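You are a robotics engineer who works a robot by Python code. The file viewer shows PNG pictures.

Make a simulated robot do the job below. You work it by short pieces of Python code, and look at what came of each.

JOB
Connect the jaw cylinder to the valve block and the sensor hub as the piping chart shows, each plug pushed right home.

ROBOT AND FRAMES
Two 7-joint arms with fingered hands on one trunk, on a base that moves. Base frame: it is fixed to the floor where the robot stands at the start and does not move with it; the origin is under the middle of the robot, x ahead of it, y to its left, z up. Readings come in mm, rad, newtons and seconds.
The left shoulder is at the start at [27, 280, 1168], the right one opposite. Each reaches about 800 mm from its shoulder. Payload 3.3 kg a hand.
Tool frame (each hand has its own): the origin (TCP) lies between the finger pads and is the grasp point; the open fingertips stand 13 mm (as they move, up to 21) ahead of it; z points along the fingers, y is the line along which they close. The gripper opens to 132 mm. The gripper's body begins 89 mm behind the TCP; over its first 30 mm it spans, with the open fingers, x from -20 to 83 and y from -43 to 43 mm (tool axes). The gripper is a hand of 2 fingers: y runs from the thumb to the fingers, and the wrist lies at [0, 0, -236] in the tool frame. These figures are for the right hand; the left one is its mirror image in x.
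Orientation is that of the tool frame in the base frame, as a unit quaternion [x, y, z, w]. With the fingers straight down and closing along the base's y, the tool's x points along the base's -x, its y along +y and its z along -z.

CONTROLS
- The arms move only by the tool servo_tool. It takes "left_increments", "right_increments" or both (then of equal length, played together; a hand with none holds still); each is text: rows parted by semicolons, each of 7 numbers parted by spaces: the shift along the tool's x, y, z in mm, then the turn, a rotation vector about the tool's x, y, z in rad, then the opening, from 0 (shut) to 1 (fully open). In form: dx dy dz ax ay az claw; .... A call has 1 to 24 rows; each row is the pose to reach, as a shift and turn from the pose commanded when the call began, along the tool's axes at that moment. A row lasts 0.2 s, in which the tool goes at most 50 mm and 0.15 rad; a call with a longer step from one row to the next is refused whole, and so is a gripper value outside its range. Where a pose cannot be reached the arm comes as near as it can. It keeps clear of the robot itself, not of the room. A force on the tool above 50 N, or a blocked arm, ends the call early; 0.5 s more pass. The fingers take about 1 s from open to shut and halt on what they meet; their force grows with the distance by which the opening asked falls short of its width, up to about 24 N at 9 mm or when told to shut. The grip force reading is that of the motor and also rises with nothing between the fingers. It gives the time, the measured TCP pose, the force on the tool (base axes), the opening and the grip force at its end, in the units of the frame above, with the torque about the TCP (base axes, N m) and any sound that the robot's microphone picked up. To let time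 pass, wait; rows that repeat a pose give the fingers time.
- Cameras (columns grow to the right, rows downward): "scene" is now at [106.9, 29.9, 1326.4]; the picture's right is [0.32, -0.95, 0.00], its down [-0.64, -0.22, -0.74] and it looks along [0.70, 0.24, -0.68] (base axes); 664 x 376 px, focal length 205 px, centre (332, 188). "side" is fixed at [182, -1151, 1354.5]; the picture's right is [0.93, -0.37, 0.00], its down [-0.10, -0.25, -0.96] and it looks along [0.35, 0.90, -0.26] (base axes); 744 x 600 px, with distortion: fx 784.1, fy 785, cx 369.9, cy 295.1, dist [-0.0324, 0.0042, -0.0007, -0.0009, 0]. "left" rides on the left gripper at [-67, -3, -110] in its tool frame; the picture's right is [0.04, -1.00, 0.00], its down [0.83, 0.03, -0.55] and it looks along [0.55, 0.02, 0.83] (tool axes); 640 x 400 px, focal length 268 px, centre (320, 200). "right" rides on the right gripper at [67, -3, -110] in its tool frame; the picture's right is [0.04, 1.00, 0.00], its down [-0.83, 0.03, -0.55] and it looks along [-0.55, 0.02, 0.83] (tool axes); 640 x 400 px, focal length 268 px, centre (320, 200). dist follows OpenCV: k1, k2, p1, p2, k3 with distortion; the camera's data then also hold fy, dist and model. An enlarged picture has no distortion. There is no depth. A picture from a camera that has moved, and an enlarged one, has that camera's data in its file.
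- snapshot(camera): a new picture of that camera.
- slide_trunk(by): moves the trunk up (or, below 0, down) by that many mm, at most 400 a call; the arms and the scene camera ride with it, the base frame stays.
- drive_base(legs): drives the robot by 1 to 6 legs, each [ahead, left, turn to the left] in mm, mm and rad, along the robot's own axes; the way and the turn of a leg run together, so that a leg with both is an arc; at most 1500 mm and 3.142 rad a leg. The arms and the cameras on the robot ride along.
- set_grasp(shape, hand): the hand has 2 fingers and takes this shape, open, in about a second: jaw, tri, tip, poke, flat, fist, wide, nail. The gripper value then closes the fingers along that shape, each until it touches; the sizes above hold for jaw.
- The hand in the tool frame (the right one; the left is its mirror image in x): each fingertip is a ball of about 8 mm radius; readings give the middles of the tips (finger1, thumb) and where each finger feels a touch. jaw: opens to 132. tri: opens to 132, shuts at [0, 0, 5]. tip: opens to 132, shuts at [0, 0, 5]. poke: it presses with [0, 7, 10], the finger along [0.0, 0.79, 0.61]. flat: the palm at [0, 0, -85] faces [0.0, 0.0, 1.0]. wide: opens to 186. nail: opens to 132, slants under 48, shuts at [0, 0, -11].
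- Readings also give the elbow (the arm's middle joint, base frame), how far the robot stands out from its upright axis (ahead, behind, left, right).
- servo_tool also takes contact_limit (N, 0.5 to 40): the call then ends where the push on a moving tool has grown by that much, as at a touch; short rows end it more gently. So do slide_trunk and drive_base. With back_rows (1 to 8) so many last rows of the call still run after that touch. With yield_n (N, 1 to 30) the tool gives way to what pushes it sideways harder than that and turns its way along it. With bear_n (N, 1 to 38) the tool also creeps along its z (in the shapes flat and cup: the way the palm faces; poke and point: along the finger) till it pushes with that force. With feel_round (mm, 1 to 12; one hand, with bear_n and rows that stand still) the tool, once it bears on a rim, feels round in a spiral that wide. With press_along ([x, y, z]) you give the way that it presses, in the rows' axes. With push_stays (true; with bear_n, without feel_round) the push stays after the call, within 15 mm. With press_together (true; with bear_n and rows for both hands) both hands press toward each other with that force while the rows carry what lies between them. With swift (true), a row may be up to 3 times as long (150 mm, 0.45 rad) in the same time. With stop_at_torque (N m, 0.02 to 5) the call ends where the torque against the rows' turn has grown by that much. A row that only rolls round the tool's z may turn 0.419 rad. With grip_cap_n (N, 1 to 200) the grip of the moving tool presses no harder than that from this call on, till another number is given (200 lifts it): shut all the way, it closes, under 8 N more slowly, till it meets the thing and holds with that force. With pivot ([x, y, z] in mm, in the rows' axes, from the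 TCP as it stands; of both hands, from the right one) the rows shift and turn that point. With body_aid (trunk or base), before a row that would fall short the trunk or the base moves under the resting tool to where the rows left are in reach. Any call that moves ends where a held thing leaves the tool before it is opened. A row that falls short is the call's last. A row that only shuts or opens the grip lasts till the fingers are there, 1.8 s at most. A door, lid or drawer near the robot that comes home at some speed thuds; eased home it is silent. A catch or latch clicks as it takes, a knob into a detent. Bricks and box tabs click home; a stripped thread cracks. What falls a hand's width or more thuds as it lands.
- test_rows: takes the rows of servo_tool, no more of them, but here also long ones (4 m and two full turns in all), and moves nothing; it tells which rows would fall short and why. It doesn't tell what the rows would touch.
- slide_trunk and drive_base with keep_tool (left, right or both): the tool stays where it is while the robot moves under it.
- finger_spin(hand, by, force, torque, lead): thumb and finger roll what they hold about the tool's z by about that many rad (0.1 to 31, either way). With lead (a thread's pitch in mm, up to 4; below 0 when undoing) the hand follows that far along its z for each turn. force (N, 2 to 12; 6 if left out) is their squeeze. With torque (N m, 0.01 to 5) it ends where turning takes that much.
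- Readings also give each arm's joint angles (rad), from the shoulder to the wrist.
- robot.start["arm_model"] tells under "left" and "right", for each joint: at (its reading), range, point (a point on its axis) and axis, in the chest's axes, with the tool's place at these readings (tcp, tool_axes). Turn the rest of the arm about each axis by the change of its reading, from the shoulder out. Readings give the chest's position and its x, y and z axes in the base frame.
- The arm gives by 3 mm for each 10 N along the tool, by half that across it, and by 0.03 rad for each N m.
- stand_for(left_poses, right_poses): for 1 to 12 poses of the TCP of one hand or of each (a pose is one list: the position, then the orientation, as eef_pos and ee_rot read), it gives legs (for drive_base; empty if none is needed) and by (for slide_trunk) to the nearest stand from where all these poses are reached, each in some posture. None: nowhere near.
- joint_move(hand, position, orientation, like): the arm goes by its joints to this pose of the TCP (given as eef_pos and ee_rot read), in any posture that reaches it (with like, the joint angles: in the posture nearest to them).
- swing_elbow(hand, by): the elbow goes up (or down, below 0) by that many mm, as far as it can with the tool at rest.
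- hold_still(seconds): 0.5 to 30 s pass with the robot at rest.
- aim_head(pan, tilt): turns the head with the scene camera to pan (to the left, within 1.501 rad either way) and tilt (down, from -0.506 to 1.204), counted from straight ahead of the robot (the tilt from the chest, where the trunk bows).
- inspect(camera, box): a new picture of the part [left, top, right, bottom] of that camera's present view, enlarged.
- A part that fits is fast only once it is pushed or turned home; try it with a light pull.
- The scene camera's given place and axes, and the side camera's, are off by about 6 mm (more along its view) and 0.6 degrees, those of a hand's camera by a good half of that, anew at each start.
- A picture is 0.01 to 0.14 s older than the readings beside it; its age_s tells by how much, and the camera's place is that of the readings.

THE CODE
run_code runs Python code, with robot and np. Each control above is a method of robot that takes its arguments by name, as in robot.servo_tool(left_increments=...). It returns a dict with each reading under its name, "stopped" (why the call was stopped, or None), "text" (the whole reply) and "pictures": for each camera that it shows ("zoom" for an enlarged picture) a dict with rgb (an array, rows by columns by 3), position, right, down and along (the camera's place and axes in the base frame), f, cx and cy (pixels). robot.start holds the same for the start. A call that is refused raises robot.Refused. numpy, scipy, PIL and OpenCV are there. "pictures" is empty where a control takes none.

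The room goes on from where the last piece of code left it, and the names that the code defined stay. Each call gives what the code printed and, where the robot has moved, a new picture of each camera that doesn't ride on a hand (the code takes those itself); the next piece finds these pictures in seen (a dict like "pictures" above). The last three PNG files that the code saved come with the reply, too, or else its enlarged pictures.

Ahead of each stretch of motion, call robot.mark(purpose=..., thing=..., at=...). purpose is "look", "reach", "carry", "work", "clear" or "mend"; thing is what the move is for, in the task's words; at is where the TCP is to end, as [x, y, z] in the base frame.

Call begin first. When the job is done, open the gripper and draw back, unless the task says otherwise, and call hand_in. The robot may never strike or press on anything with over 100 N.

Request:
begin()

```text
The code runs in /workdir/runs/start0.
time: 0.0
left_eef_pos: [272.4, 215.2, 1164.3]
left_ee_rot: [0.0, 1.0, -0.001, -0.001]
left_force: [-0.4, 0.4, -0.5]
left_torque: [0.03, 0.0, -0.01]
left_gripper_width: 132.2
left_grip_force: 0.0
left_shape: jaw
left_fingertips: [[-0.1, 74.1, 4.9], [0.3, -75.0, 4.7]]
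left_joint angles: [2.817, 0.454, -1.918, 1.936, -1.461, 1.079, -1.799]
left_elbow: [132.1, 385.6, 1422.6]
right_eef_pos: [282.3, -16.5, 1170.0]
right_ee_rot: [0.0, 1.0, -0.001, 0.0]
right_force: [-0.3, 0.1, 0.9]
right_torque: [-0.02, 0.01, -0.01]
right_gripper_width: 132.0
right_grip_force: 0.1
right_shape: jaw
right_fingertips: [[-0.1, 73.5, 5.2], [-0.4, -74.3, 5.7]]
right_joint angles: [2.716, -0.188, -1.812, 1.319, -1.463, 1.166, 1.431]
right_elbow: [158.3, -199.0, 1418.0]
trunk travel left (down, up): [-450.0, 311.0]
robot x, y, heading: [0.3, -1.3, -0.003]
stands out: [364.0, 280.0, 450.0, 340.0]
chest position: [9.6, 1.3, 1168.7]
chest axes: [[0.9994, 0.0, -0.0359], [0.0, 1.0, -0.0011], [0.0359, 0.0011, 0.9994]]
head pan, tilt: [0.33, 0.738]
at 0 s; pictures: scene, side
```

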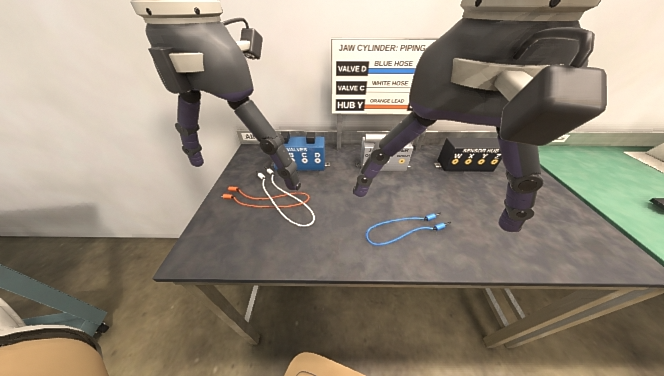

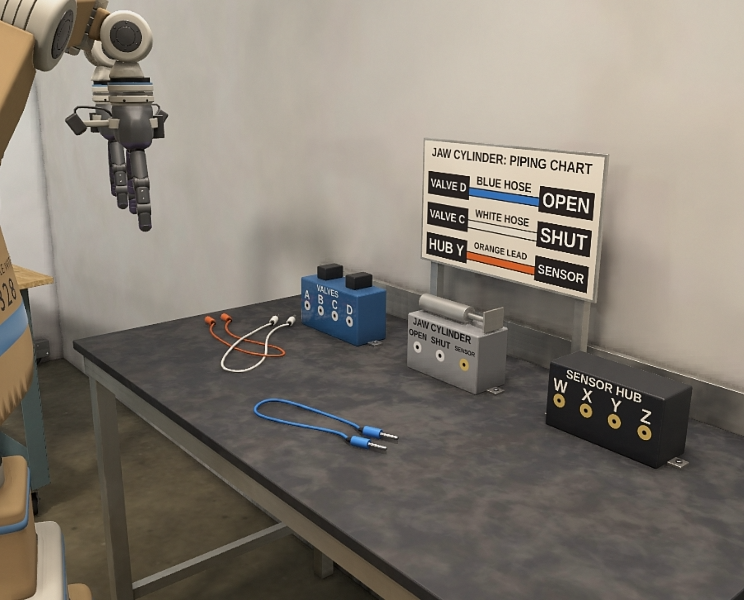

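```python
import json
from PIL import Image
print({k:(v if k not in('pictures',) else list(v)) for k,v in robot.start.items() if k!='text'})
for k,p in robot.start['pictures'].items():
    print(k,{a:b for a,b in p.items() if a!='rgb'})
r=robot.inspect(camera='side',box=[190,240,410,400])
Image.fromarray(r['pictures']['zoom']['rgb']).save('a.png')
print(r['text']); print({a:b for a,b in r['pictures']['zoom'].items() if a!='rgb'}, r['pictures']['zoom']['rgb'].shape)
r=robot.inspect(camera='side',box=[390,280,700,480])
Image.fromarray(r['pictures']['zoom']['rgb']).save('b.png')
r=robot.inspect(camera='side',box=[240,370,420,480])
Image.fromarray(r['pictures']['zoom']['rgb']).save('c.png')
```

```text
{'stopped': None, 'time': 0.0, 'left_eef_pos': [272.4, 215.2, 1164.3], 'left_ee_rot': [0.0, 1.0, -0.001, -0.001], 'left_force': [-0.4, 0.4, -0.5], 'left_torque': [0.03, 0.0, -0.01], 'left_gripper_width': 132.2, 'left_grip_force': 0.0, 'left_shape': 'jaw', 'left_fingertips': [[-0.1, 74.1, 4.9], [0.3, -75.0, 4.7]], 'left_joint angles': [2.817, 0.454, -1.918, 1.936, -1.461, 1.079, -1.799], 'left_elbow': [132.1, 385.6, 1422.6], 'right_eef_pos': [282.3, -16.5, 1170.0], 'right_ee_rot': [0.0, 1.0, -0.001, 0.0], 'right_force': [-0.3, 0.1, 0.9], 'right_torque': [-0.02, 0.01, -0.01], 'right_gripper_width': 132.0, 'right_grip_force': 0.1, 'right_shape': 'jaw', 'right_fingertips': [[-0.1, 73.5, 5.2], [-0.4, -74.3, 5.7]], 'right_joint angles': [2.716, -0.188, -1.812, 1.319, -1.463, 1.166, 1.431], 'right_elbow': [158.3, -199.0, 1418.0], 'trunk travel left (down, up)': [-450.0, 311.0], 'robot x, y, heading': [0.3, -1.3, -0.003], 'stands out': [364.0, 280.0, 450.0, 340.0], 'chest position': [9.6, 1.3, 1168.7], 'chest axes': [[0.9994, 0.0, -0.0359], [0.0, 1.0, -0.0011], [0.0359, 0.0011, 0.9994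]], 'head pan, tilt': [0.33, 0.738], 'pictures': ['scene', 'right', 'left', 'side'], 'arm_model': {'left': {'at': [2.81679, 0.45344, -1.91829, 1.9354, -1.45997, 1.07792, -1.79943], 'range': [[-1.15192, 2.96706], [-0.40143, 2.56563], [-2.56563, 2.56563], [0.03491, 2.51327], [-1.46608, 1.46608], [-2.00713, 2.00713], [-3.00197, 3.00197]], 'point': [[16.9, 212.8, 1.1], [16.9, 278.9, 1.2], [41.8, 317.1, 75.7], [112.7, 382.2, 257.6], [188.6, 198.0, 274.9], [250.5, 212.1, 243.7], [252.6, 212.2, 188.7]], 'axis': [[0.0, -1.0, -0.0011], [-0.9485, -0.0004, 0.3167], [-0.2847, -0.437, -0.8532], [0.8446, 0.3067, -0.4389], [-0.4277, -0.1067, -0.8976], [-0.2268, 0.9739, -0.0077], [-0.0372, -0.0007, 0.9993]], 'slides': [False, False, False, False, False, False, False], 'tcp': [259.3, 212.3, 7.5], 'tool_axes': [[-0.9993, -0.0002, -0.0372], [-0.0003, 1.0, 0.0007], [0.0372, 0.0007, -0.9993]]}, 'right': {'at': [2.7166, -0.18902, -1.81235, 1.31982, -1.46241, 1.16675, 1.43047], 'range': [[-1.15192, 2.96706], [-0.40143, 2.56563], [-2.56563, 2.56563], [0.03491, 2.51327], [-1.46608, 1.46608], [-2.00713, 2.00713], [-3.00197, 3.00197]], 'point': [[16.9, -215.5, 0.6], [17.0, -281.6, 0.5], [52.1, -265.2, 78.8], [138.3, -200.1, 254.0], [195.6, -9.5, 274.0], [261.0, -18.6, 248.6], [263.1, -18.5, 193.6]], 'axis': [[0.0, -1.0, -0.0011], [0.9121, 0.0005, -0.41], [0.4026, 0.1869, 0.8961], [-0.9041, 0.2345, 0.3573], [0.3544, -0.0558, 0.9334], [0.1396, 0.9902, 0.0062], [0.0376, 0.0009, -0.9993]], 'slides': [False, False, False, False, False, False, False], 'tcp': [269.9, -18.4, 12.4], 'tool_axes': [[-0.9993, -0.0001, -0.0376], [-0.0001, 1.0, 0.0009], [0.0376, 0.0009, -0.9993]]}}}
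scene {'position': array([ 106.9,   29.9, 1326.4]), 'right': array([ 3.243e-01, -9.460e-01,  2.000e-04]), 'down': array([-0.6391, -0.2192, -0.7372]), 'along': array([ 0.6975,  0.2389, -0.6756]), 'f': 204.8, 'cx': 332.0, 'cy': 188.0, 'age_s': 0.101}
right {'position': array([ 217.2,  -16.9, 1279.8]), 'right': array([-0.0434,  0.9991, -0.0018]), 'down': array([0.8333, 0.0372, 0.5515]), 'along': array([ 0.551 ,  0.0223, -0.8342]), 'f': 268.4, 'cx': 320.0, 'cy': 200.0, 'age_s': 0.076}
left {'position': array([ 338.2,  214.2, 1274.2]), 'right': array([-4.050e-02, -9.992e-01,  6.000e-04]), 'down': array([-0.8314,  0.034 ,  0.5548]), 'along': array([-0.5543,  0.022 , -0.832 ]), 'f': 268.4, 'cx': 320.0, 'cy': 200.0, 'age_s': 0.097}
side {'position': array([  182. , -1151. ,  1354.5]), 'right': array([ 0.9298, -0.368 ,  0.    ]), 'down': array([-0.0971, -0.2454, -0.9646]), 'along': array([ 0.3549,  0.8969, -0.2639]), 'f': 784.1, 'cx': 369.9, 'cy': 295.1, 'fy': 785.0, 'dist': array([-0.0324,  0.0042, -0.0007, -0.0009,  0.    ]), 'model': 'radial', 'age_s': 0.099}
3.38 times; it has an f, cx and cy of its own
{'position': array([  182. , -1151. ,  1354.5]), 'right': array([ 0.9298, -0.368 ,  0.    ]), 'down': array([-0.0971, -0.2454, -0.9646]), 'along': array([ 0.3549,  0.8969, -0.2639]), 'f': 2647.9, 'cx': 608.4, 'cy': 217.0, 'age_s': 0.099} (603, 744, 3)
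at 0 s; pictures: a.png, b.png, c.png
```

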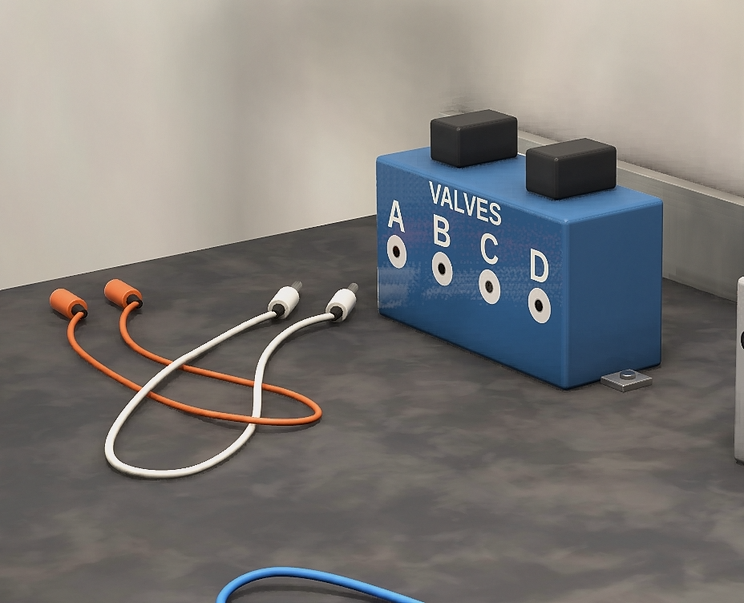

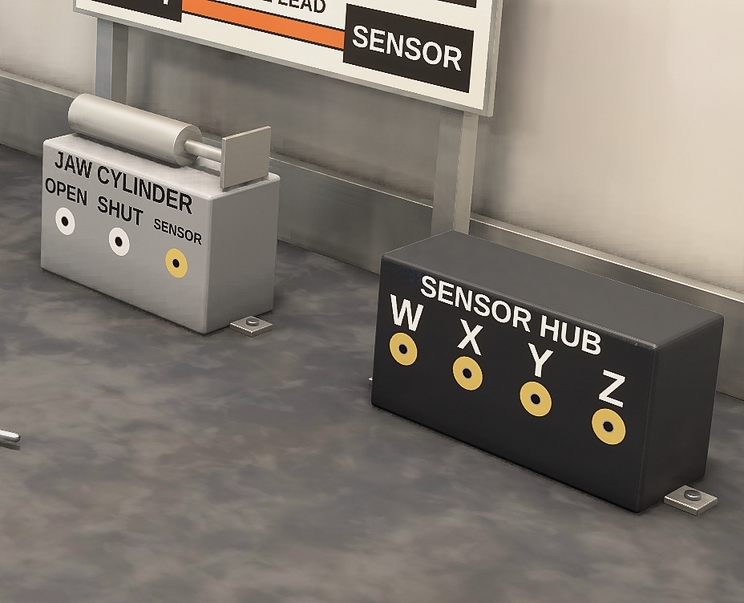

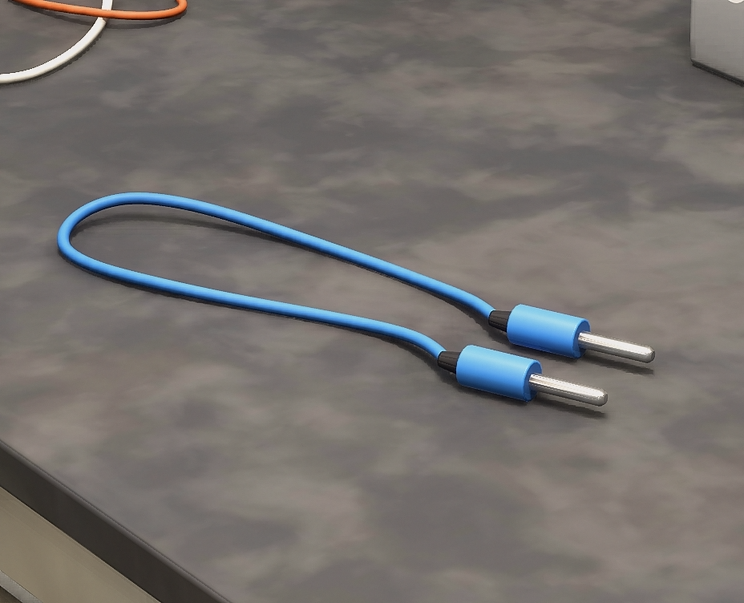

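```python
def save(p,name):
    Image.fromarray(p['rgb']).save(name)
def zoom(cam,box,name=None):
    r=robot.inspect(camera=cam,box=box)
    p=r['pictures']['zoom']
    if name: save(p,name)
    return p
z1=zoom('scene',[210,130,340,240],'a.png')
z2=zoom('side',[200,305,310,385],'b.png')
L=robot.snapshot(camera='left')['pictures']['left']; R=robot.snapshot(camera='right')['pictures']['right']
Image.fromarray(np.vstack([L['rgb'],R['rgb']])).save('c.png')
```

```text
at 0 s; pictures: a.png, b.png, c.png
```

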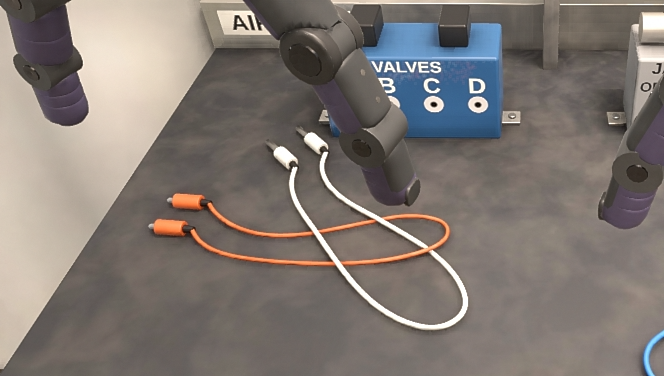

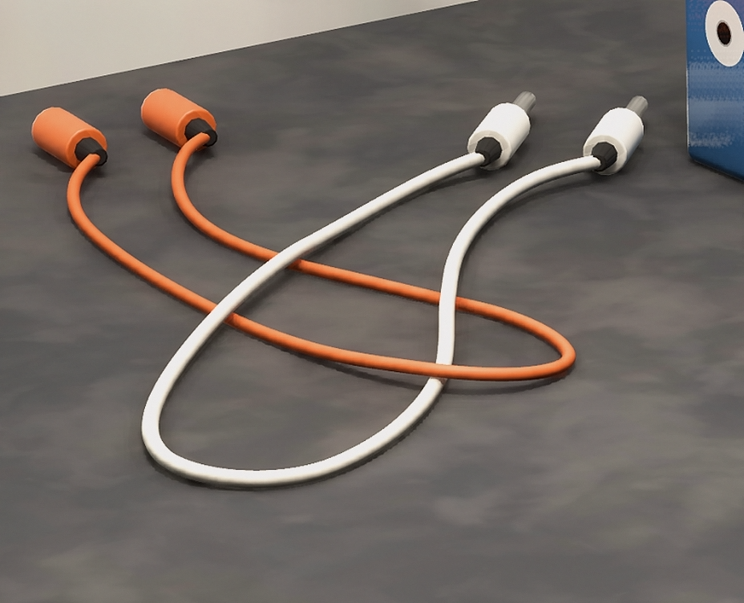

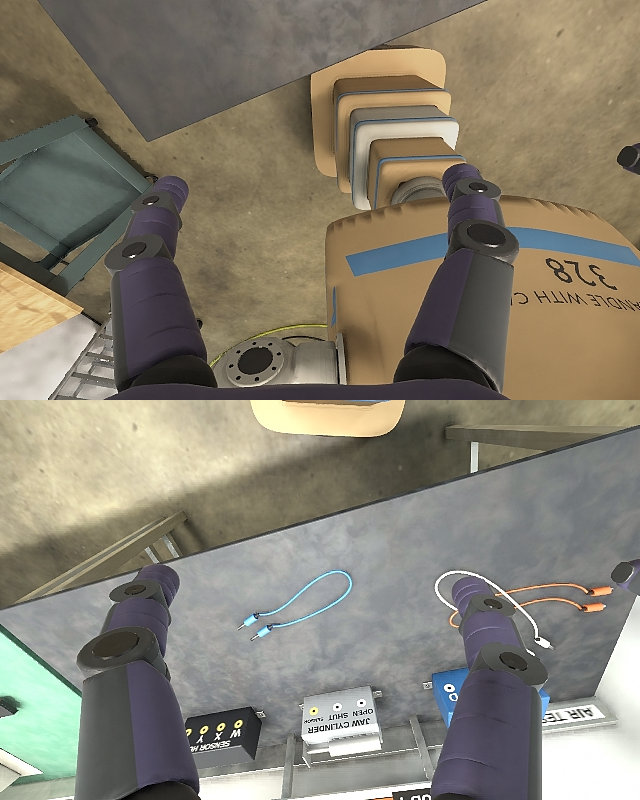

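```python
Z={}
Z['sc_valve']=zoom('scene',[270,125,380,187],'a.png')
Z['sc_cyl']=zoom('scene',[340,120,450,182],'b.png')
Z['sc_hub']=zoom('scene',[425,125,535,187],'c.png')
for k in Z: print(k,Z[k]['f'],Z[k]['cx'],Z[k]['cy'],Z[k]['rgb'].shape)
```

```text
sc_valve 1236.0 374.3 381.2 (376, 664, 3)
sc_cyl 1236.0 -48.3 411.3 (376, 664, 3)
sc_hub 1236.0 -561.4 381.2 (376, 664, 3)
at 0 s; pictures: a.png, b.png, c.png
```

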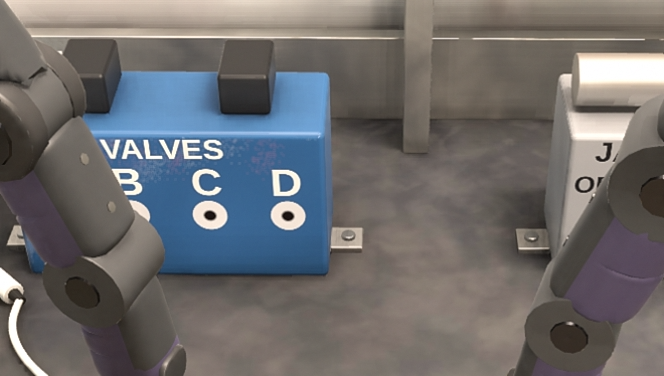

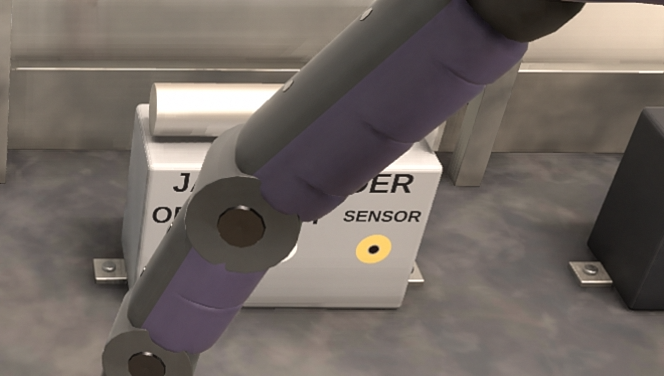

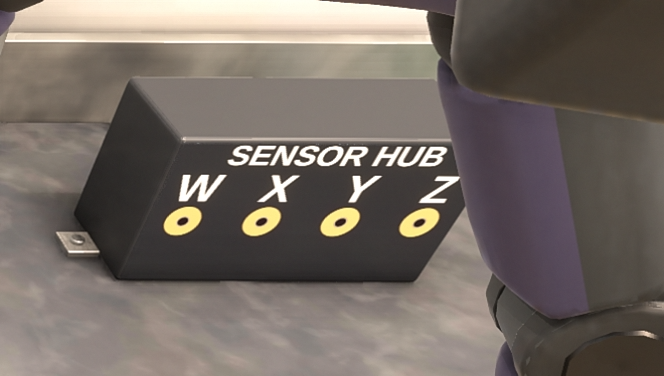

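```python
Z['si_valve']=zoom('side',[280,255,404,355],'a.png')
Z['si_cyl']=zoom('side',[395,295,519,395],'b.png')
Z['si_hub']=zoom('side',[540,345,700,474],'c.png')
for k in Z: print(k,Z[k]['f'],Z[k]['cx'],Z[k]['cy'],Z[k]['rgb'].shape)
```

```text
sc_valve 1236.0 374.3 381.2 (376, 664, 3)
sc_cyl 1236.0 -48.3 411.3 (376, 664, 3)
sc_hub 1236.0 -561.4 381.2 (376, 664, 3)
si_valve 4704.0 539.4 241.8 (603, 744, 3)
si_cyl 4688.3 -150.0 2.5 (603, 744, 3)
si_hub 3588.4 -780.4 -225.7 (603, 744, 3)
at 0 s; pictures: a.png, b.png, c.png
```

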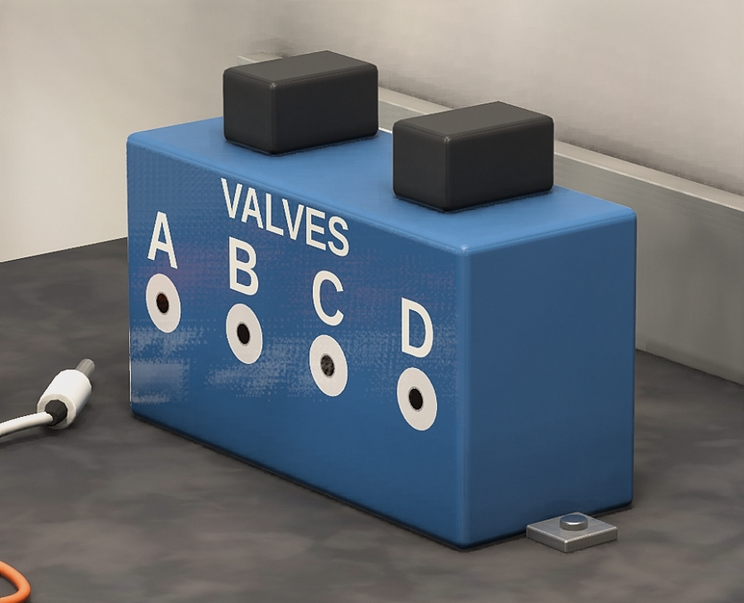

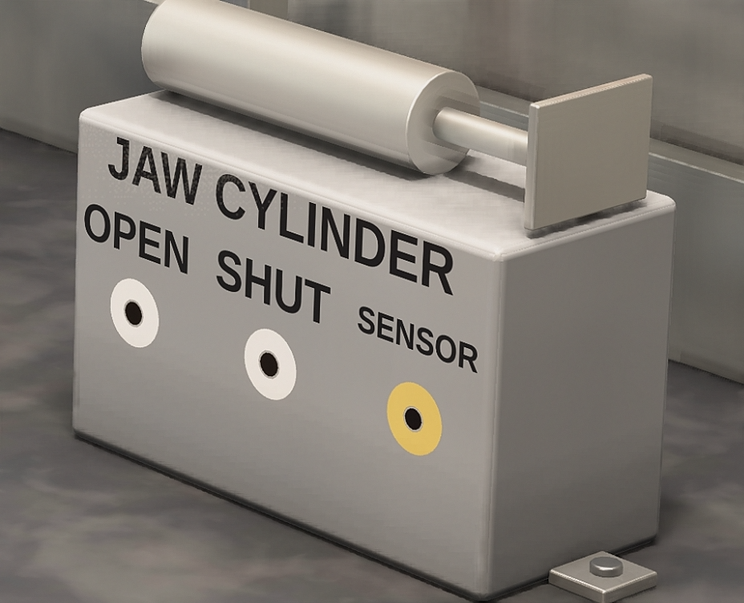

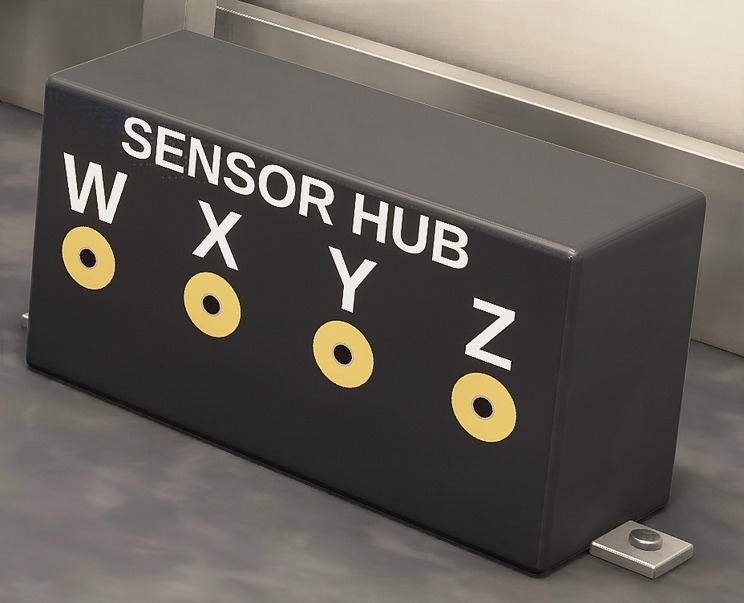

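```python
Z['r_cyl']=zoom('right',[280,270,400,345],'a.png')
Z['r_hub']=zoom('right',[170,290,290,365],'b.png')
Z['r_blue']=zoom('right',[220,160,370,254],'c.png')
for k in Z: print(k,Z[k]['f'],Z[k]['cx'],Z[k]['cy'],Z[k]['rgb'].shape)
```

```text
sc_valve 1236.0 374.3 381.2 (376, 664, 3)
sc_cyl 1236.0 -48.3 411.3 (376, 664, 3)
sc_hub 1236.0 -561.4 381.2 (376, 664, 3)
si_valve 4704.0 539.4 241.8 (603, 744, 3)
si_cyl 4688.3 -150.0 2.5 (603, 744, 3)
si_hub 3588.4 -780.4 -225.7 (603, 744, 3)
r_cyl 1431.6 213.3 -373.3 (400, 640, 3)
r_hub 1431.6 800.0 -480.0 (400, 640, 3)
r_blue 1142.2 426.4 170.2 (400, 640, 3)
at 0 s; pictures: a.png, b.png, c.png
```

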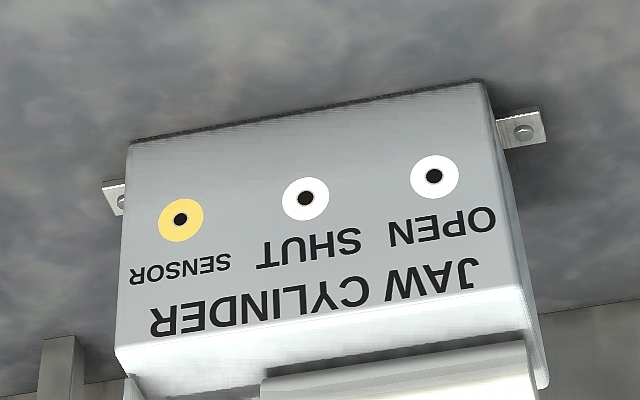

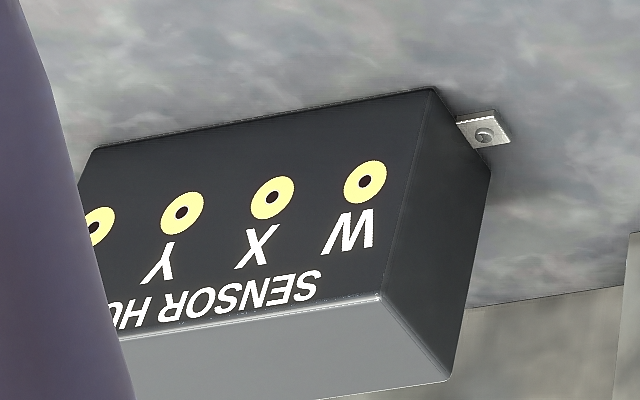

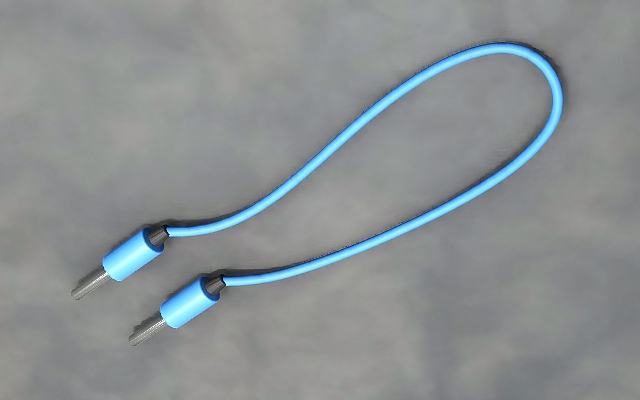

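```python
np.set_printoptions(precision=1,suppress=True,linewidth=150)
def ray(p,u,v):
    d=np.array(p['along'])+(u-p['cx'])/p['f']*np.array(p['right'])+(v-p['cy'])/p['f']*np.array(p['down'])
    return np.array(p['position'],float),d/np.linalg.norm(d)
def tri(obs):
    A=np.zeros((3,3));b=np.zeros(3);rs=[]
    for p,u,v in obs:
        o,d=ray(p,u,v);M=np.eye(3)-np.outer(d,d);A+=M;b+=M@o;rs.append((o,M))
    x=np.linalg.solve(A,b)
    return x,np.array([np.linalg.norm(M@(x-o)) for o,M in rs])
def proj(p,X):
    d=np.array(X)-p['position'];z=d@p['along']
    return np.array([p['cx']+p['f']*(d@p['right'])/z,p['cy']+p['f']*(d@p['down'])/z])
def onz(p,u,v,z):
    o,d=ray(p,u,v);return o+d*(z-o[2])/d[2]
O={
'C':[('sc_valve',210,215),('si_valve',328,366)],
'D':[('sc_valve',288,216),('si_valve',416,398.5)],
'OPEN':[('si_cyl',134,313),('r_cyl',434,176)],
'SHUT':[('si_cyl',269,364),('r_cyl',305,198)],
'SENSOR':[('si_cyl',413,418.5),('r_cyl',180.5,219),('sc_cyl',373.5,249)],
'W':[('si_hub',88,258),('r_hub',365,181),('sc_hub',182,221)],
'X':[('si_hub',211,304),('r_hub',272,197),('sc_hub',261,221.5)],
'Y':[('si_hub',342.5,354),('r_hub',182,212.5),('sc_hub',340,222)],
'Z':[('si_hub',483,407),('sc_hub',419,223)],
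'valve_br':[('sc_valve',327,274),('si_valve',463,549)],
'valve_tr':[('sc_valve',327,135),('si_valve',464,249)],
'cyl_br':[('sc_cyl',402,307),('si_cyl',485,600),('r_cyl',128,143)],
'hub_bl':[('sc_hub',118,280),('si_hub',27,368),('r_hub',433,88)],
'hub_tl':[('sc_hub',183,140),('si_hub',48,80),('r_hub',381,296)],
}
P={}
for k,o in O.items():
    P[k],e=tri([(Z[c],u,v) for c,u,v in o]);print(k,P[k],e)
Z['si_blue']=zoom('side',[320,405,420,470],'a.png')
Z['sc_blue']=zoom('scene',[355,195,465,257],'b.png')
Z['sc_wo']=zoom('scene',[212,160,322,232],'c.png')
```

```text
C [690.5 339.7 876.2] [3.3 3.3]
D [705.9 292.5 876. ] [3.4 3.4]
OPEN [775.8 106.4 875.5] [1.4 1.4]
SHUT [794.4  49.4 875.3] [1.6 1.6]
SENSOR [810.4 -10.3 874.6] [0.3 4.8 5. ]
W [ 875.2 -203.9  873.6] [0.7 5.2 4.6]
X [ 890.6 -251.2  873.6] [0.8 5.3 4.6]
Y [ 906.5 -298.5  873.3] [1.1 5.5 4.6]
Z [ 918.8 -348.4  872.5] [1.1 1.1]
valve_br [714.8 270.8 828.1] [2.9 2.9]
valve_tr [714.7 267.9 934.5] [3.2 3.2]
cyl_br [821.1 -37.7 826.7] [5.  0.2 5.1]
hub_bl [ 869.4 -181.7  825. ] [5.1 1.3 6.1]
hub_tl [ 869.9 -181.9  931.4] [4.9 0.9 5.6]
at 0 s; pictures: a.png, b.png, c.png
```

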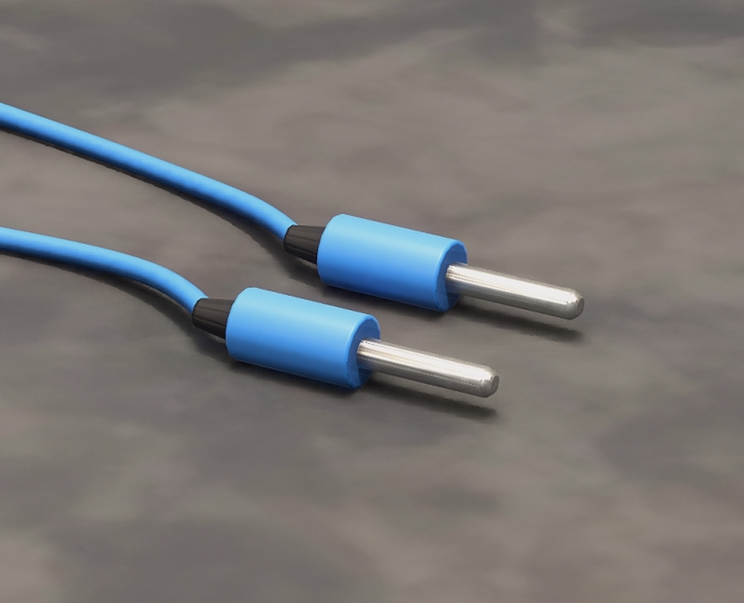

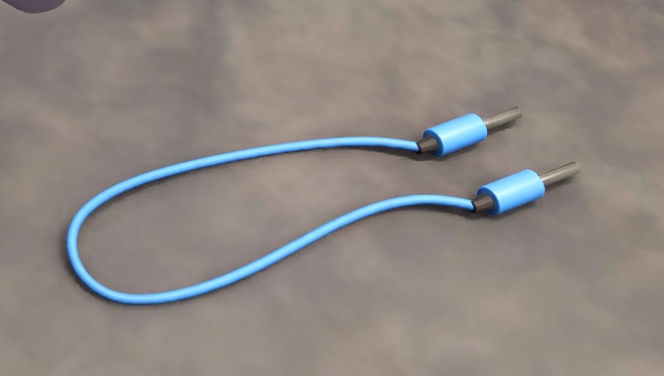

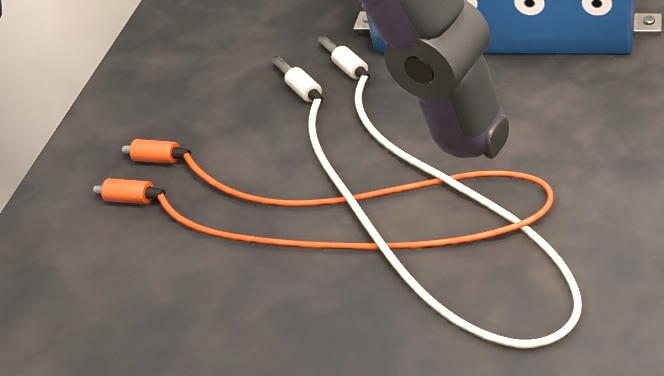

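```python
Z['si_wo']=z2
O={
'b1_tip':[('si_blue',582,305),('sc_blue',522,111),('r_blue',131,342)],
'b1_front':[('si_blue',451,276),('sc_blue',483,125),('r_blue',165,318)],
'b1_boot':[('si_blue',288,238),('sc_blue',419,147),('r_blue',224,281)],
'b2_tip':[('si_blue',496,383),('sc_blue',580,167),('r_blue',73,296)],
'b2_front':[('si_blue',363,351),('sc_blue',540,182),('r_blue',108,271)],
'b2_boot':[('si_blue',196,313),('sc_blue',473,206),('r_blue',167,232)],
'w1_tip':[('si_wo',529,97),('sc_wo',276,60)],
'w1_boot':[('si_wo',480,157),('sc_wo',318,98)],
'w2_tip':[('si_wo',641,101),('sc_wo',322,39)],
'w2_boot':[('si_wo',597,162),('sc_wo',364,76)],
'o1_boot':[('si_wo',97,158),('sc_wo',162,194)],
'o2_boot':[('si_wo',207,137),('sc_wo',187,154)],
}
for k,o in O.items():
    P[k],e=tri([(Z[c],u,v) for c,u,v in o]);print(k,P[k],e)
a0=0.327
U=np.array([np.cos(a0),np.sin(a0),0]);V=np.array([-np.sin(a0),np.cos(a0),0]);ZZ=np.array([0,0,1.])
RT=np.array([U,V,ZZ]).T
def T(x): return RT.T@np.array(x,float)
def B(x): return RT@np.array(x,float)
for k in P: print(k,T(P[k]))
for nm,(u,v) in dict(o1_tip=(94,190),o1_front=(103,190),o1_back=(149,192),o1_boot=(162,194),o2_tip=(123,150),o2_front=(132,151),o2_back=(175,153),o2_boot=(187,154)).items():
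    print(nm,T(onz(Z['sc_wo'],u,v,836)))
def length(p,pts,z=829):
    X=np.array([onz(p,u,v,z) for u,v in pts]);return np.linalg.norm(np.diff(X,axis=0),axis=1).sum(),np.array([T(x) for x in X])
print(length(Z['sc_blue'],[(419,147),(380,142),(300,146),(200,163),(130,184),(90,207),(73,240),(80,272),(105,293),(140,299),(200,288),(260,264),(330,227),(380,205),(420,200),(473,206)]))
print(length(Z['sc_wo'],[(318,98),(313,130),(325,165),(355,207),(385,250),(430,300),(480,333),(525,344),(560,336),(578,305),(565,268),(525,225),(445,178),(390,148),(362,115),(359,92),(364,76)]))
print(length(Z['sc_wo'],[(162,194),(172,212),(200,229),(260,240),(380,246),(460,240),(520,225),(545,208),(549,190),(530,176),(490,173),(445,179),(350,199),(290,203),(240,196),(205,178),(187,154)]))
S=robot.start['pictures']['scene']
for u,v in [(153,279),(400,284),(660,286),(240,146),(538,146)]: print('edge',T(onz(S,u,v,826)))
```

```text
b1_tip [ 621.7 -156.7  833.1] [0.1 4.8 4.8]
b1_front [ 601.9 -136.7  835.1] [1.2 4.  4.9]
b1_boot [ 577.5 -105.9  834.1] [0.7 4.4 4.9]
b2_tip [ 591.9 -182.6  833. ] [0.1 4.7 4.7]
b2_front [ 572.5 -162.3  835.2] [1.2 4.1 5. ]
b2_boot [ 548.1 -131.4  833.7] [1.  4.2 5. ]
w1_tip [613.7 515.5 836.7] [4.8 4.8]
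w1_boot [583.2 460.1 836.6] [3.1 3.1]
w2_tip [647.8 497.7 836.4] [4.8 4.8]
w2_boot [617.7 443.4 835.4] [3.5 3.5]
o1_boot [465.7 500.6 838. ] [3.4 3.4]
o2_boot [503.5 510.4 837.7] [3.8 3.8]
C [763.   99.9 876.2]
D [762.5  50.3 876. ]
OPEN [ 768.8 -148.4  875.5]
SHUT [ 768.2 -208.4  875.3]
SENSOR [ 764.1 -270.   874.6]
W [ 763.3 -474.2  873.6]
X [ 762.7 -524.   873.6]
Y [ 762.6 -573.8  873.3]
Z [ 758.2 -625.1  872.5]
valve_br [763.9  26.8 828.1]
valve_tr [762.9  24.1 934.5]
cyl_br [ 765.5 -299.5  826.7]
hub_bl [ 765.  -451.3  825. ]
hub_tl [ 765.4 -451.7  931.4]
b1_tip [ 538.4 -348.1  833.1]
b1_front [ 526.1 -322.8  835.1]
b1_boot [ 512.9 -285.8  834.1]
b2_tip [ 501.8 -363.1  833. ]
b2_front [ 490.  -337.6  835.2]
b2_boot [ 476.9 -300.5  833.7]
w1_tip [746.7 291.1 836.7]
w1_boot [700.1 248.3 836.6]
w2_tip [773.3 263.2 836.4]
w2_boot [727.4 221.5 835.4]
o1_boot [601.8 324.5 838. ]
o2_boot [640.8 321.6 837.7]
o1_tip [602.6 370.6 836. ]
o1_front [602.6 364.7 836. ]
o1_back [600.9 334.2 836. ]
o1_boot [599.1 325.1 836. ]
o2_tip [640.9 366.4 836. ]
o2_front [639.9 359.9 836. ]
o2_back [638.1 330.2 836. ]
o2_boot [637.1 321.7 836. ]
(np.float64(434.58599259517723), array([[ 512.2, -289.8,  829. ],
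       [ 515.4, -270.8,  829. ],
       [ 512.6, -229.2,  829. ],
       [ 501.6, -175.9,  829. ],
       [ 488.4, -138.5,  829. ],
       [ 474.4, -116.8,  829. ],
       [ 455.3, -106.1,  829. ],
       [ 437.6, -107.2,  829. ],
       [ 426.4, -117.3,  829. ],
       [ 423.3, -132.8,  829. ],
       [ 429.2, -161.5,  829. ],
       [ 442.2, -192.2,  829. ],
       [ 463.1, -230.8,  829. ],
       [ 476.1, -258.8,  829. ],
       [ 479.1, -279.4,  829. ],
       [ 475.6, -304.1,  829. ]]))
(np.float64(624.9844618352402), array([[704.4, 251.7, 829. ],
       [669.6, 246.6, 829. ],
       [634. , 229.5, 829. ],
       [594.6, 200.5, 829. ],
       [557.4, 173.6, 829. ],
       [517.7, 138.8, 829. ],
       [493.4, 105.8, 829. ],
       [485.6,  78.9, 829. ],
       [491.4,  59.3, 829. ],
       [514.2,  50.5, 829. ],
       [543. ,  60.4, 829. ],
       [579. ,  88.7, 829. ],
       [621.7, 146.5, 829. ],
       [651.1, 189. , 829. ],
       [685.7, 215.7, 829. ],
       [711.3, 223.5, 829. ],
       [729.9, 223.8, 829. ]]))
(np.float64(567.3284613807087), array([[606. , 329.8, 829. ],
       [589.7, 317.6, 829. ],
       [574.8, 294.6, 829. ],
       [565.5, 253.8, 829. ],
       [560.7, 177.4, 829. ],
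       [565.9, 128.2, 829. ],
       [579. ,  91.8, 829. ],
       [594.1,  77.3, 829. ],
       [610.6,  76.1, 829. ],
       [623.8,  90. , 829. ],
       [626.6, 117.1, 829. ],
       [620.8, 146.3, 829. ],
       [601.9, 205.4, 829. ],
       [598.1, 243.6, 829. ],
       [604.4, 278.1, 829. ],
       [621.2, 306.5, 829. ],
       [644.6, 326.4, 829. ]]))
edge [327.4 430.5 826. ]
edge [ 317.5 -168.2  826. ]
edge [ 314.9 -785.1  826. ]
edge [945.  425.1 826. ]
edge [ 950.  -963.7  826. ]
at 0 s; pictures: none, as the robot has not moved
```

```python
zoom('side',[70,120,194,240],'a.png')
zoom('right',[420,150,560,280],'b.png')
zoom('side',[0,300,370,600],'c.png')
import inspect as ins
print([m for m in dir(robot) if not m.startswith('_')])
```

```text
['Refused', 'start']
at 0 s; pictures: a.png, b.png, c.png
```

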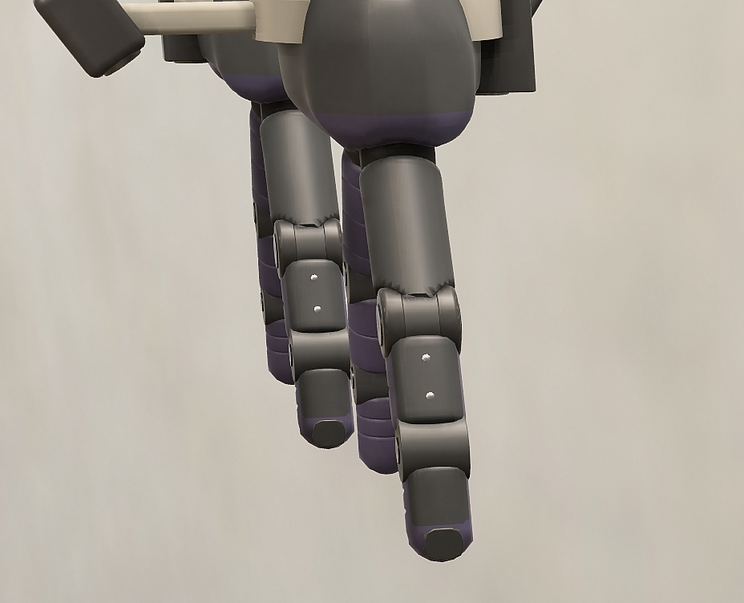

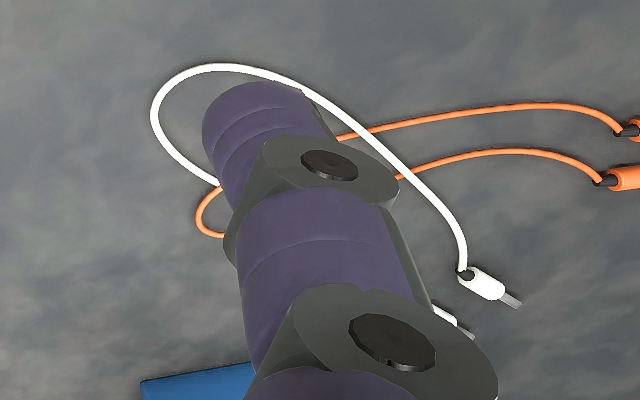

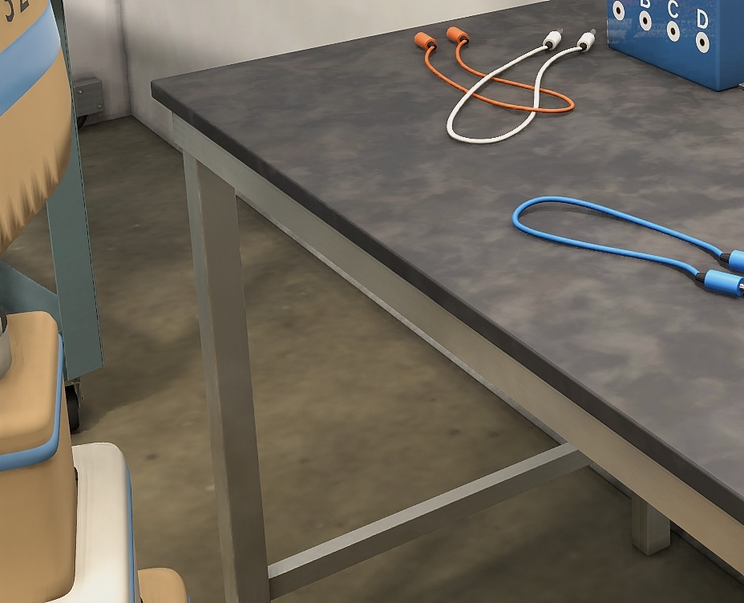

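```python
from scipy.spatial.transform import Rotation as Rot, Slerp
SI=robot.start['pictures']['side']
def ony(p,u,v,y):
    o,d=ray(p,u,v);return o+d*(y-o[1])/d[1]
for nm,(u,v) in dict(chest=(38,345),chest_low=(20,400),chest_bot=(0,425),col1=(31,465),col2=(65,530),col3=(92,590)).items():
    print(nm,ony(SI,u,v,0),ony(SI,u,v,80))
def Rtool(hand,yaw,tilt):
    # yaw: pointing direction of the plug in the table frame; tilt: fingers lean forward from straight down
    a=a0+yaw
    f=np.array([np.cos(a),np.sin(a),0]);l=np.array([-np.sin(a),np.cos(a),0])
    z=np.sin(tilt)*f-np.cos(tilt)*ZZ
    y=l if hand=='right' else -l
    return np.array([np.cross(y,z),y,z]).T
def pose(hand,uvz,yaw,tilt):
    return [float(x) for x in B(uvz)]+[float(x) for x in Rot.from_matrix(Rtool(hand,np.radians(yaw),np.radians(tilt))).as_quat()]
sock=dict(C=100,D=50,OPEN=-148,SHUT=-208,SENSOR=-270,Y=-574)
picks=dict(b1=(520,-308,-70),b2=(484,-323,-70),w1=(717,264,42),w2=(744,237,42),o1=(602,349,88),o2=(639,345,88))
def sf(hand,poses):
    try:
        r=robot.stand_for(**{hand+'_poses':poses})
        return r['text']
    except Exception as e: return str(e)
for tilt in (20,35,50):
  for hand in ('left','right'):
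    for k in ('D','OPEN','Y'):
        print(tilt,hand,k,sf(hand,[pose(hand,(750,sock[k],875),0,tilt),pose(hand,(690,sock[k],875),0,tilt)]))
```

```text
chest [132.2   0.  993.5] [128.8  80.  968.4]
chest_low [100.3   0.  914.7] [ 94.6  80.  884.1]
chest_bot [ 70.4   0.  881. ] [ 62.7  80.  848. ]
col1 [103.9   0.  811.7] [ 98.5  80.  774. ]
col2 [139.4   0.  696.1] [136.5  80.  650.3]
col3 [168.3   0.  583.1] [167.3  80.  529.4]
20 left D legs: [[150.0, 0.0, 0.0]]
by: 0.0
20 left OPEN legs: [[225.0, -75.0, 0.0]]
by: 0.0
20 left Y legs: [[300.0, -300.0, 0.0], [0.0, 0.0, -0.524]]
by: 0.0
20 right D legs: [[150.0, 150.0, 0.0], [0.0, 0.0, 0.524]]
by: -100.0
20 right OPEN legs: [[150.0, 75.0, 0.0], [0.0, 0.0, 0.524]]
by: 0.0
20 right Y legs: [[225.0, -75.0, 0.0], [0.0, 0.0, 0.524]]
by: 0.0
35 left D legs: [[150.0, 0.0, 0.0]]
by: 0.0
35 left OPEN legs: [[225.0, -75.0, 0.0]]
by: 0.0
35 left Y legs: [[300.0, -375.0, 0.0], [0.0, 0.0, -0.262]]
by: 0.0
35 right D legs: [[150.0, 150.0, 0.0], [0.0, 0.0, 0.524]]
by: 0.0
35 right OPEN legs: [[225.0, 75.0, 0.0]]
by: -100.0
35 right Y legs: [[300.0, -75.0, 0.0]]
by: -100.0
50 left D legs: [[75.0, 0.0, 0.0]]
by: 0.0
50 left OPEN legs: [[150.0, -150.0, 0.0]]
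by: 0.0
50 left Y legs: [[300.0, -375.0, 0.0], [0.0, 0.0, -0.262]]
by: 0.0
50 right D legs: [[150.0, 150.0, 0.0], [0.0, 0.0, 0.262]]
by: -100.0
50 right OPEN legs: [[150.0, 150.0, 0.0]]
by: -100.0
50 right Y legs: [[225.0, -75.0, 0.0], [0.0, 0.0, 0.262]]
by: 0.0
at 0 s; pictures: scene, side
```

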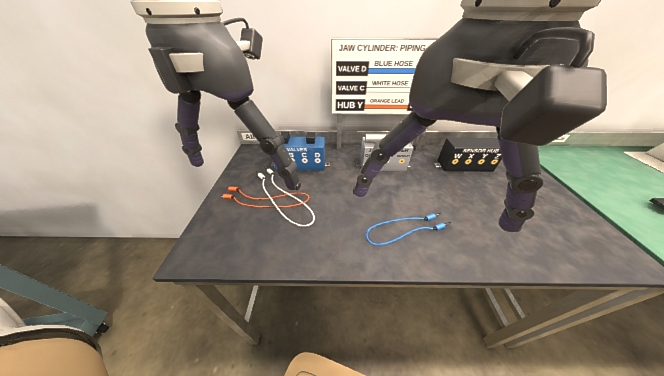

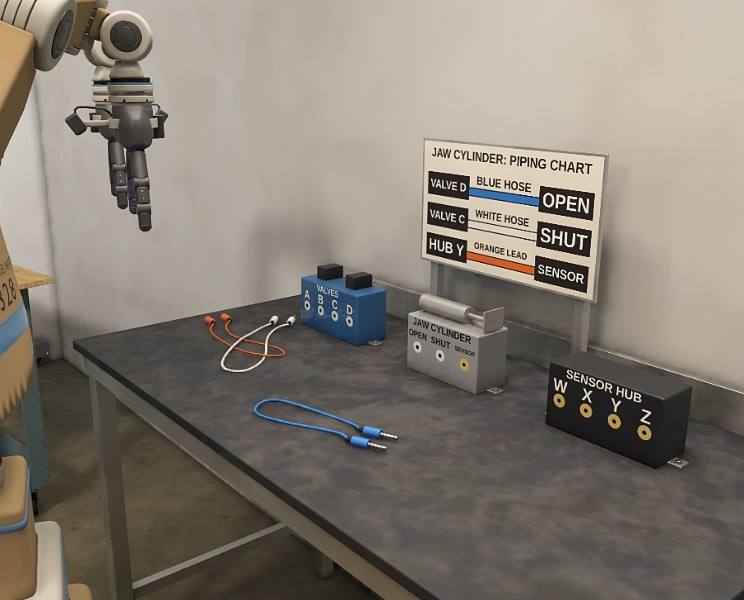

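```python
from scipy.optimize import least_squares
AM=robot.start['arm_model']
def fk(hand,q,full=False):
    m=AM[hand];R=np.eye(3);t=np.zeros(3);pts=[]
    for i in range(7):
        ax=np.array(m['axis'][i]);ax=ax/np.linalg.norm(ax);p=np.array(m['point'][i])
        pts.append(R@p+t)
        Ri=Rot.from_rotvec(ax*(q[i]-m['at'][i])).as_matrix()
        t=t+R@(p-Ri@p);R=R@Ri
    Rt=R@np.array(m['tool_axes']).T;pt=R@np.array(m['tcp'])+t
    return (pt,Rt,pts) if full else (pt,Rt)
CH0=np.array(robot.start['chest position']);CA0=np.array(robot.start['chest axes']).T
for h in('left','right'):
    p,R=fk(h,robot.start[h+'_joint angles']);print(CH0+CA0@p,robot.start[h+'_eef_pos'],Rot.from_matrix(CA0@R).as_quat().round(3).tolist())
def chest(stand):
    u,v,hd,dz=stand
    Rz=Rot.from_euler('z',a0+np.radians(hd)).as_matrix()
    return B([u,v,0])+Rz@(CH0+[0,0,dz]),Rz@CA0
def ik(hand,stand,pos,R,q0=None,w=1.0):
    c,A=chest(stand);p=A.T@(np.array(pos)-c);Rc=A.T@R
    rg=np.array(AM[hand]['range']);mid=rg.mean(1);half=(rg[:,1]-rg[:,0])/2
    if q0 is None:q0=np.array(AM[hand]['at'])
    q0=np.clip(q0,rg[:,0]+1e-3,rg[:,1]-1e-3)
    def f(q):
        pt,Rt=fk(hand,q)
        return np.r_[pt-p,300*Rot.from_matrix(Rt@Rc.T).as_rotvec(),w*((q-mid)/half)**3]
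    s=least_squares(f,q0,bounds=(rg[:,0],rg[:,1]),max_nfev=60)
    e=np.linalg.norm(s.fun[:6]);mg=np.minimum(s.x-rg[:,0],rg[:,1]-s.x)
    return s.x,e,mg
rng=np.random.default_rng(0)
def best(hand,stand,uvz,yaw,tilt,n=3):
    rg=np.array(AM[hand]['range']);res=[]
    seeds=[np.array([0.8,0.4,0,1.2,0,0,0]),np.array([1.5,0.6,-1,1.2,-0.5,0.5,1.0]),np.array(AM['right']['at'])]
    for q0 in seeds[:n]:
        q,e,mg=ik(hand,stand,B(uvz),Rtool(hand,np.radians(yaw),np.radians(tilt)),q0)
        res.append((e>1,-mg.min() if e<=1 else e,q,e,mg))
    res.sort(key=lambda r:r[:2]);return res[0][2:]
np.set_printoptions(precision=2)
for tilt in (15,30,45):
    for dv in (-300,-200,-100,0,100,200,300,400):
        q,e,mg=best('right',(160,0,0,0),(750,-280+dv,875),0,tilt)
        print(tilt,dv,q,round(e,1),round(mg.min(),2))
```

```text
[ 268.6  213.8 1166.7] [272.4, 215.2, 1164.3] [-0.001, 1.0, -0.0, 0.0]
[ 280.1  -17.1 1171.7] [282.3, -16.5, 1170.0] [0.001, 1.0, 0.001, 0.001]
15 -300 [ 1.62  0.54 -2.57  0.26 -0.69  0.88  0.32] 33.0 0.0
15 -200 [ 1.66  0.38 -2.57  0.32 -0.8   0.86  0.41] 1.2 0.0
15 -100 [ 1.72  0.39 -2.06  0.63 -1.12  0.34  0.36] 0.0 0.35
15 0 [ 1.73  0.26 -2.01  0.78 -1.14  0.24  0.6 ] 0.0 0.33
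15 100 [ 1.73 -0.03 -2.13  0.64 -1.11  0.35  0.79] 0.0 0.36
15 200 [ 1.26 -0.25 -0.26  0.48 -0.65 -1.45 -0.57] 0.0 0.15
15 300 [ 1.29 -0.4  -0.36  0.39 -0.48 -1.35 -0.57] 29.9 0.0
15 400 [ 1.22 -0.4  -0.55  0.54 -0.76 -1.2  -0.16] 93.4 0.0
30 -300 [ 1.62  0.71 -2.14  0.43 -0.72  0.55  0.08] 0.0 0.39
30 -200 [ 1.54  0.86 -1.57  0.99 -0.98 -0.07  0.11] 0.0 0.48
30 -100 [ 1.65  0.76 -1.79  1.27 -0.94 -0.17  0.5 ] 0.1 0.52
30 0 [ 1.67  0.55 -1.81  1.33 -1.01 -0.27  0.75] 0.0 0.46
30 100 [ 1.67  0.28 -1.81  1.23 -1.08 -0.3   0.93] 0.0 0.39
30 200 [ 1.63 -0.06 -1.77  0.91 -1.13 -0.29  0.95] 0.0 0.33
30 300 [ 1.19 -0.37 -0.67  0.6  -0.51 -1.27 -0.34] 0.0 0.03
30 400 [ 1.15 -0.4  -0.83  0.69 -0.54 -1.19 -0.15] 59.6 0.0
45 -300 [ 1.25  1.07 -1.29  0.95 -0.68  0.03 -0.19] 0.0 0.79
45 -200 [ 1.38  1.09 -1.56  1.38 -0.59 -0.24  0.16] 0.0 0.87
45 -100 [ 1.39  0.96 -1.55  1.57 -0.69 -0.51  0.36] 0.0 0.78
45 0 [ 1.51  0.72 -1.71  1.63 -0.79 -0.66  0.67] 0.0 0.68
45 100 [ 0.76  0.25 -0.54  1.56 -0.75 -1.31 -0.27] 0.0 0.65
45 200 [ 0.96  0.09 -0.87  1.35 -0.71 -1.31 -0.01] 0.0 0.49
45 300 [ 1.12 -0.19 -1.09  0.97 -0.57 -1.23  0.06] 0.0 0.21
45 400 [ 1.13 -0.4  -1.14  0.75 -0.29 -1.15 -0.12] 33.8 0.0
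at 0 s; pictures: none, as the robot has not moved
```

```python
import cv2
def undist(u,v):
    K=np.array([[SI['f'],0,SI['cx']],[0,SI['fy'],SI['cy']],[0,0,1]])
    x=cv2.undistortPoints(np.array([[[u,v]]],float),K,np.array(SI['dist']))[0,0]
    return SI['cx']+x[0]*SI['f'],SI['cy']+x[1]*SI['f']
print('edge side',[T(onz(SI,*undist(u,v),826)) for u,v in [(74,341),(250,472),(420,598)]])
print('edge right',[T(onz(R,u,v,826)) for u,v in [(2,208),(300,120),(638,24)]])
print('edge left',[T(onz(L,u,v,826)) for u,v in [(148,141),(320,72),(485,2)]])
print('legs',T(onz(S,257,343,0)),T(onz(S,488,346,0)),T(onz(SI,*undist(325,575),0)))
x,e=tri([(L,312,52),(S,298,353)]);print('base corner',x,e)
for z in (200,300):
  print(z,[onz(L,u,v,z) for u,v in [(312,52),(445,48),(315,175)]],[onz(R,u,v,z) for u,v in [(252,28),(405,25)]])
for z,pts in ((580,[(335,84),(450,85)]),(700,[(352,118),(458,120)]),(800,[(371,142),(466,160)])):
  print(z,[onz(L,u,v,z) for u,v in pts])
tl=30
targets={**{k:((750,v,875),0) for k,v in sock.items()},**{k:((p[0],p[1],836),p[2]) for k,p in picks.items()}}
for stand in [(160,0,20,0),(160,40,30,0),(160,80,20,0),(160,0,35,0),(160,-60,0,0)]:
    out=[]
    for k,(p,yaw) in targets.items():
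        q,e,mg=best('right',stand,p,yaw,tl,2);out.append(f"{k}:{'%.2f'%mg.min() if e<1 else 'X%d'%e}")
    print(stand,' '.join(out))
```

```text
edge side [array([338.98, 448.21, 826.  ]), array([ 316.82, -283.01,  826.  ]), array([ 305.23, -638.75,  826.  ])]
Traceback (most recent call last):
  File "code11", line 7, in <module>
    print('edge right',[T(onz(R,u,v,826)) for u,v in [(2,208),(300,120),(638,24)]])
                          ~~~^^^^^^^^^^^
  File "code6", line 15, in onz
    o,d=ray(p,u,v);return o+d*(z-o[2])/d[2]
        ~~~^^^^^^^
  File "code6", line 3, in ray
    d=np.array(p['along'])+(u-p['cx'])/p['f']*np.array(p['right'])+(v-p['cy'])/p['f']*np.array(p['down'])
               ~^^^^^^^^^
IndexError: only integers, slices (`:`), ellipsis (`...`), numpy.newaxis (`None`) and integer or boolean arrays are valid indices
at 0 s; pictures: none, as the robot has not moved
```

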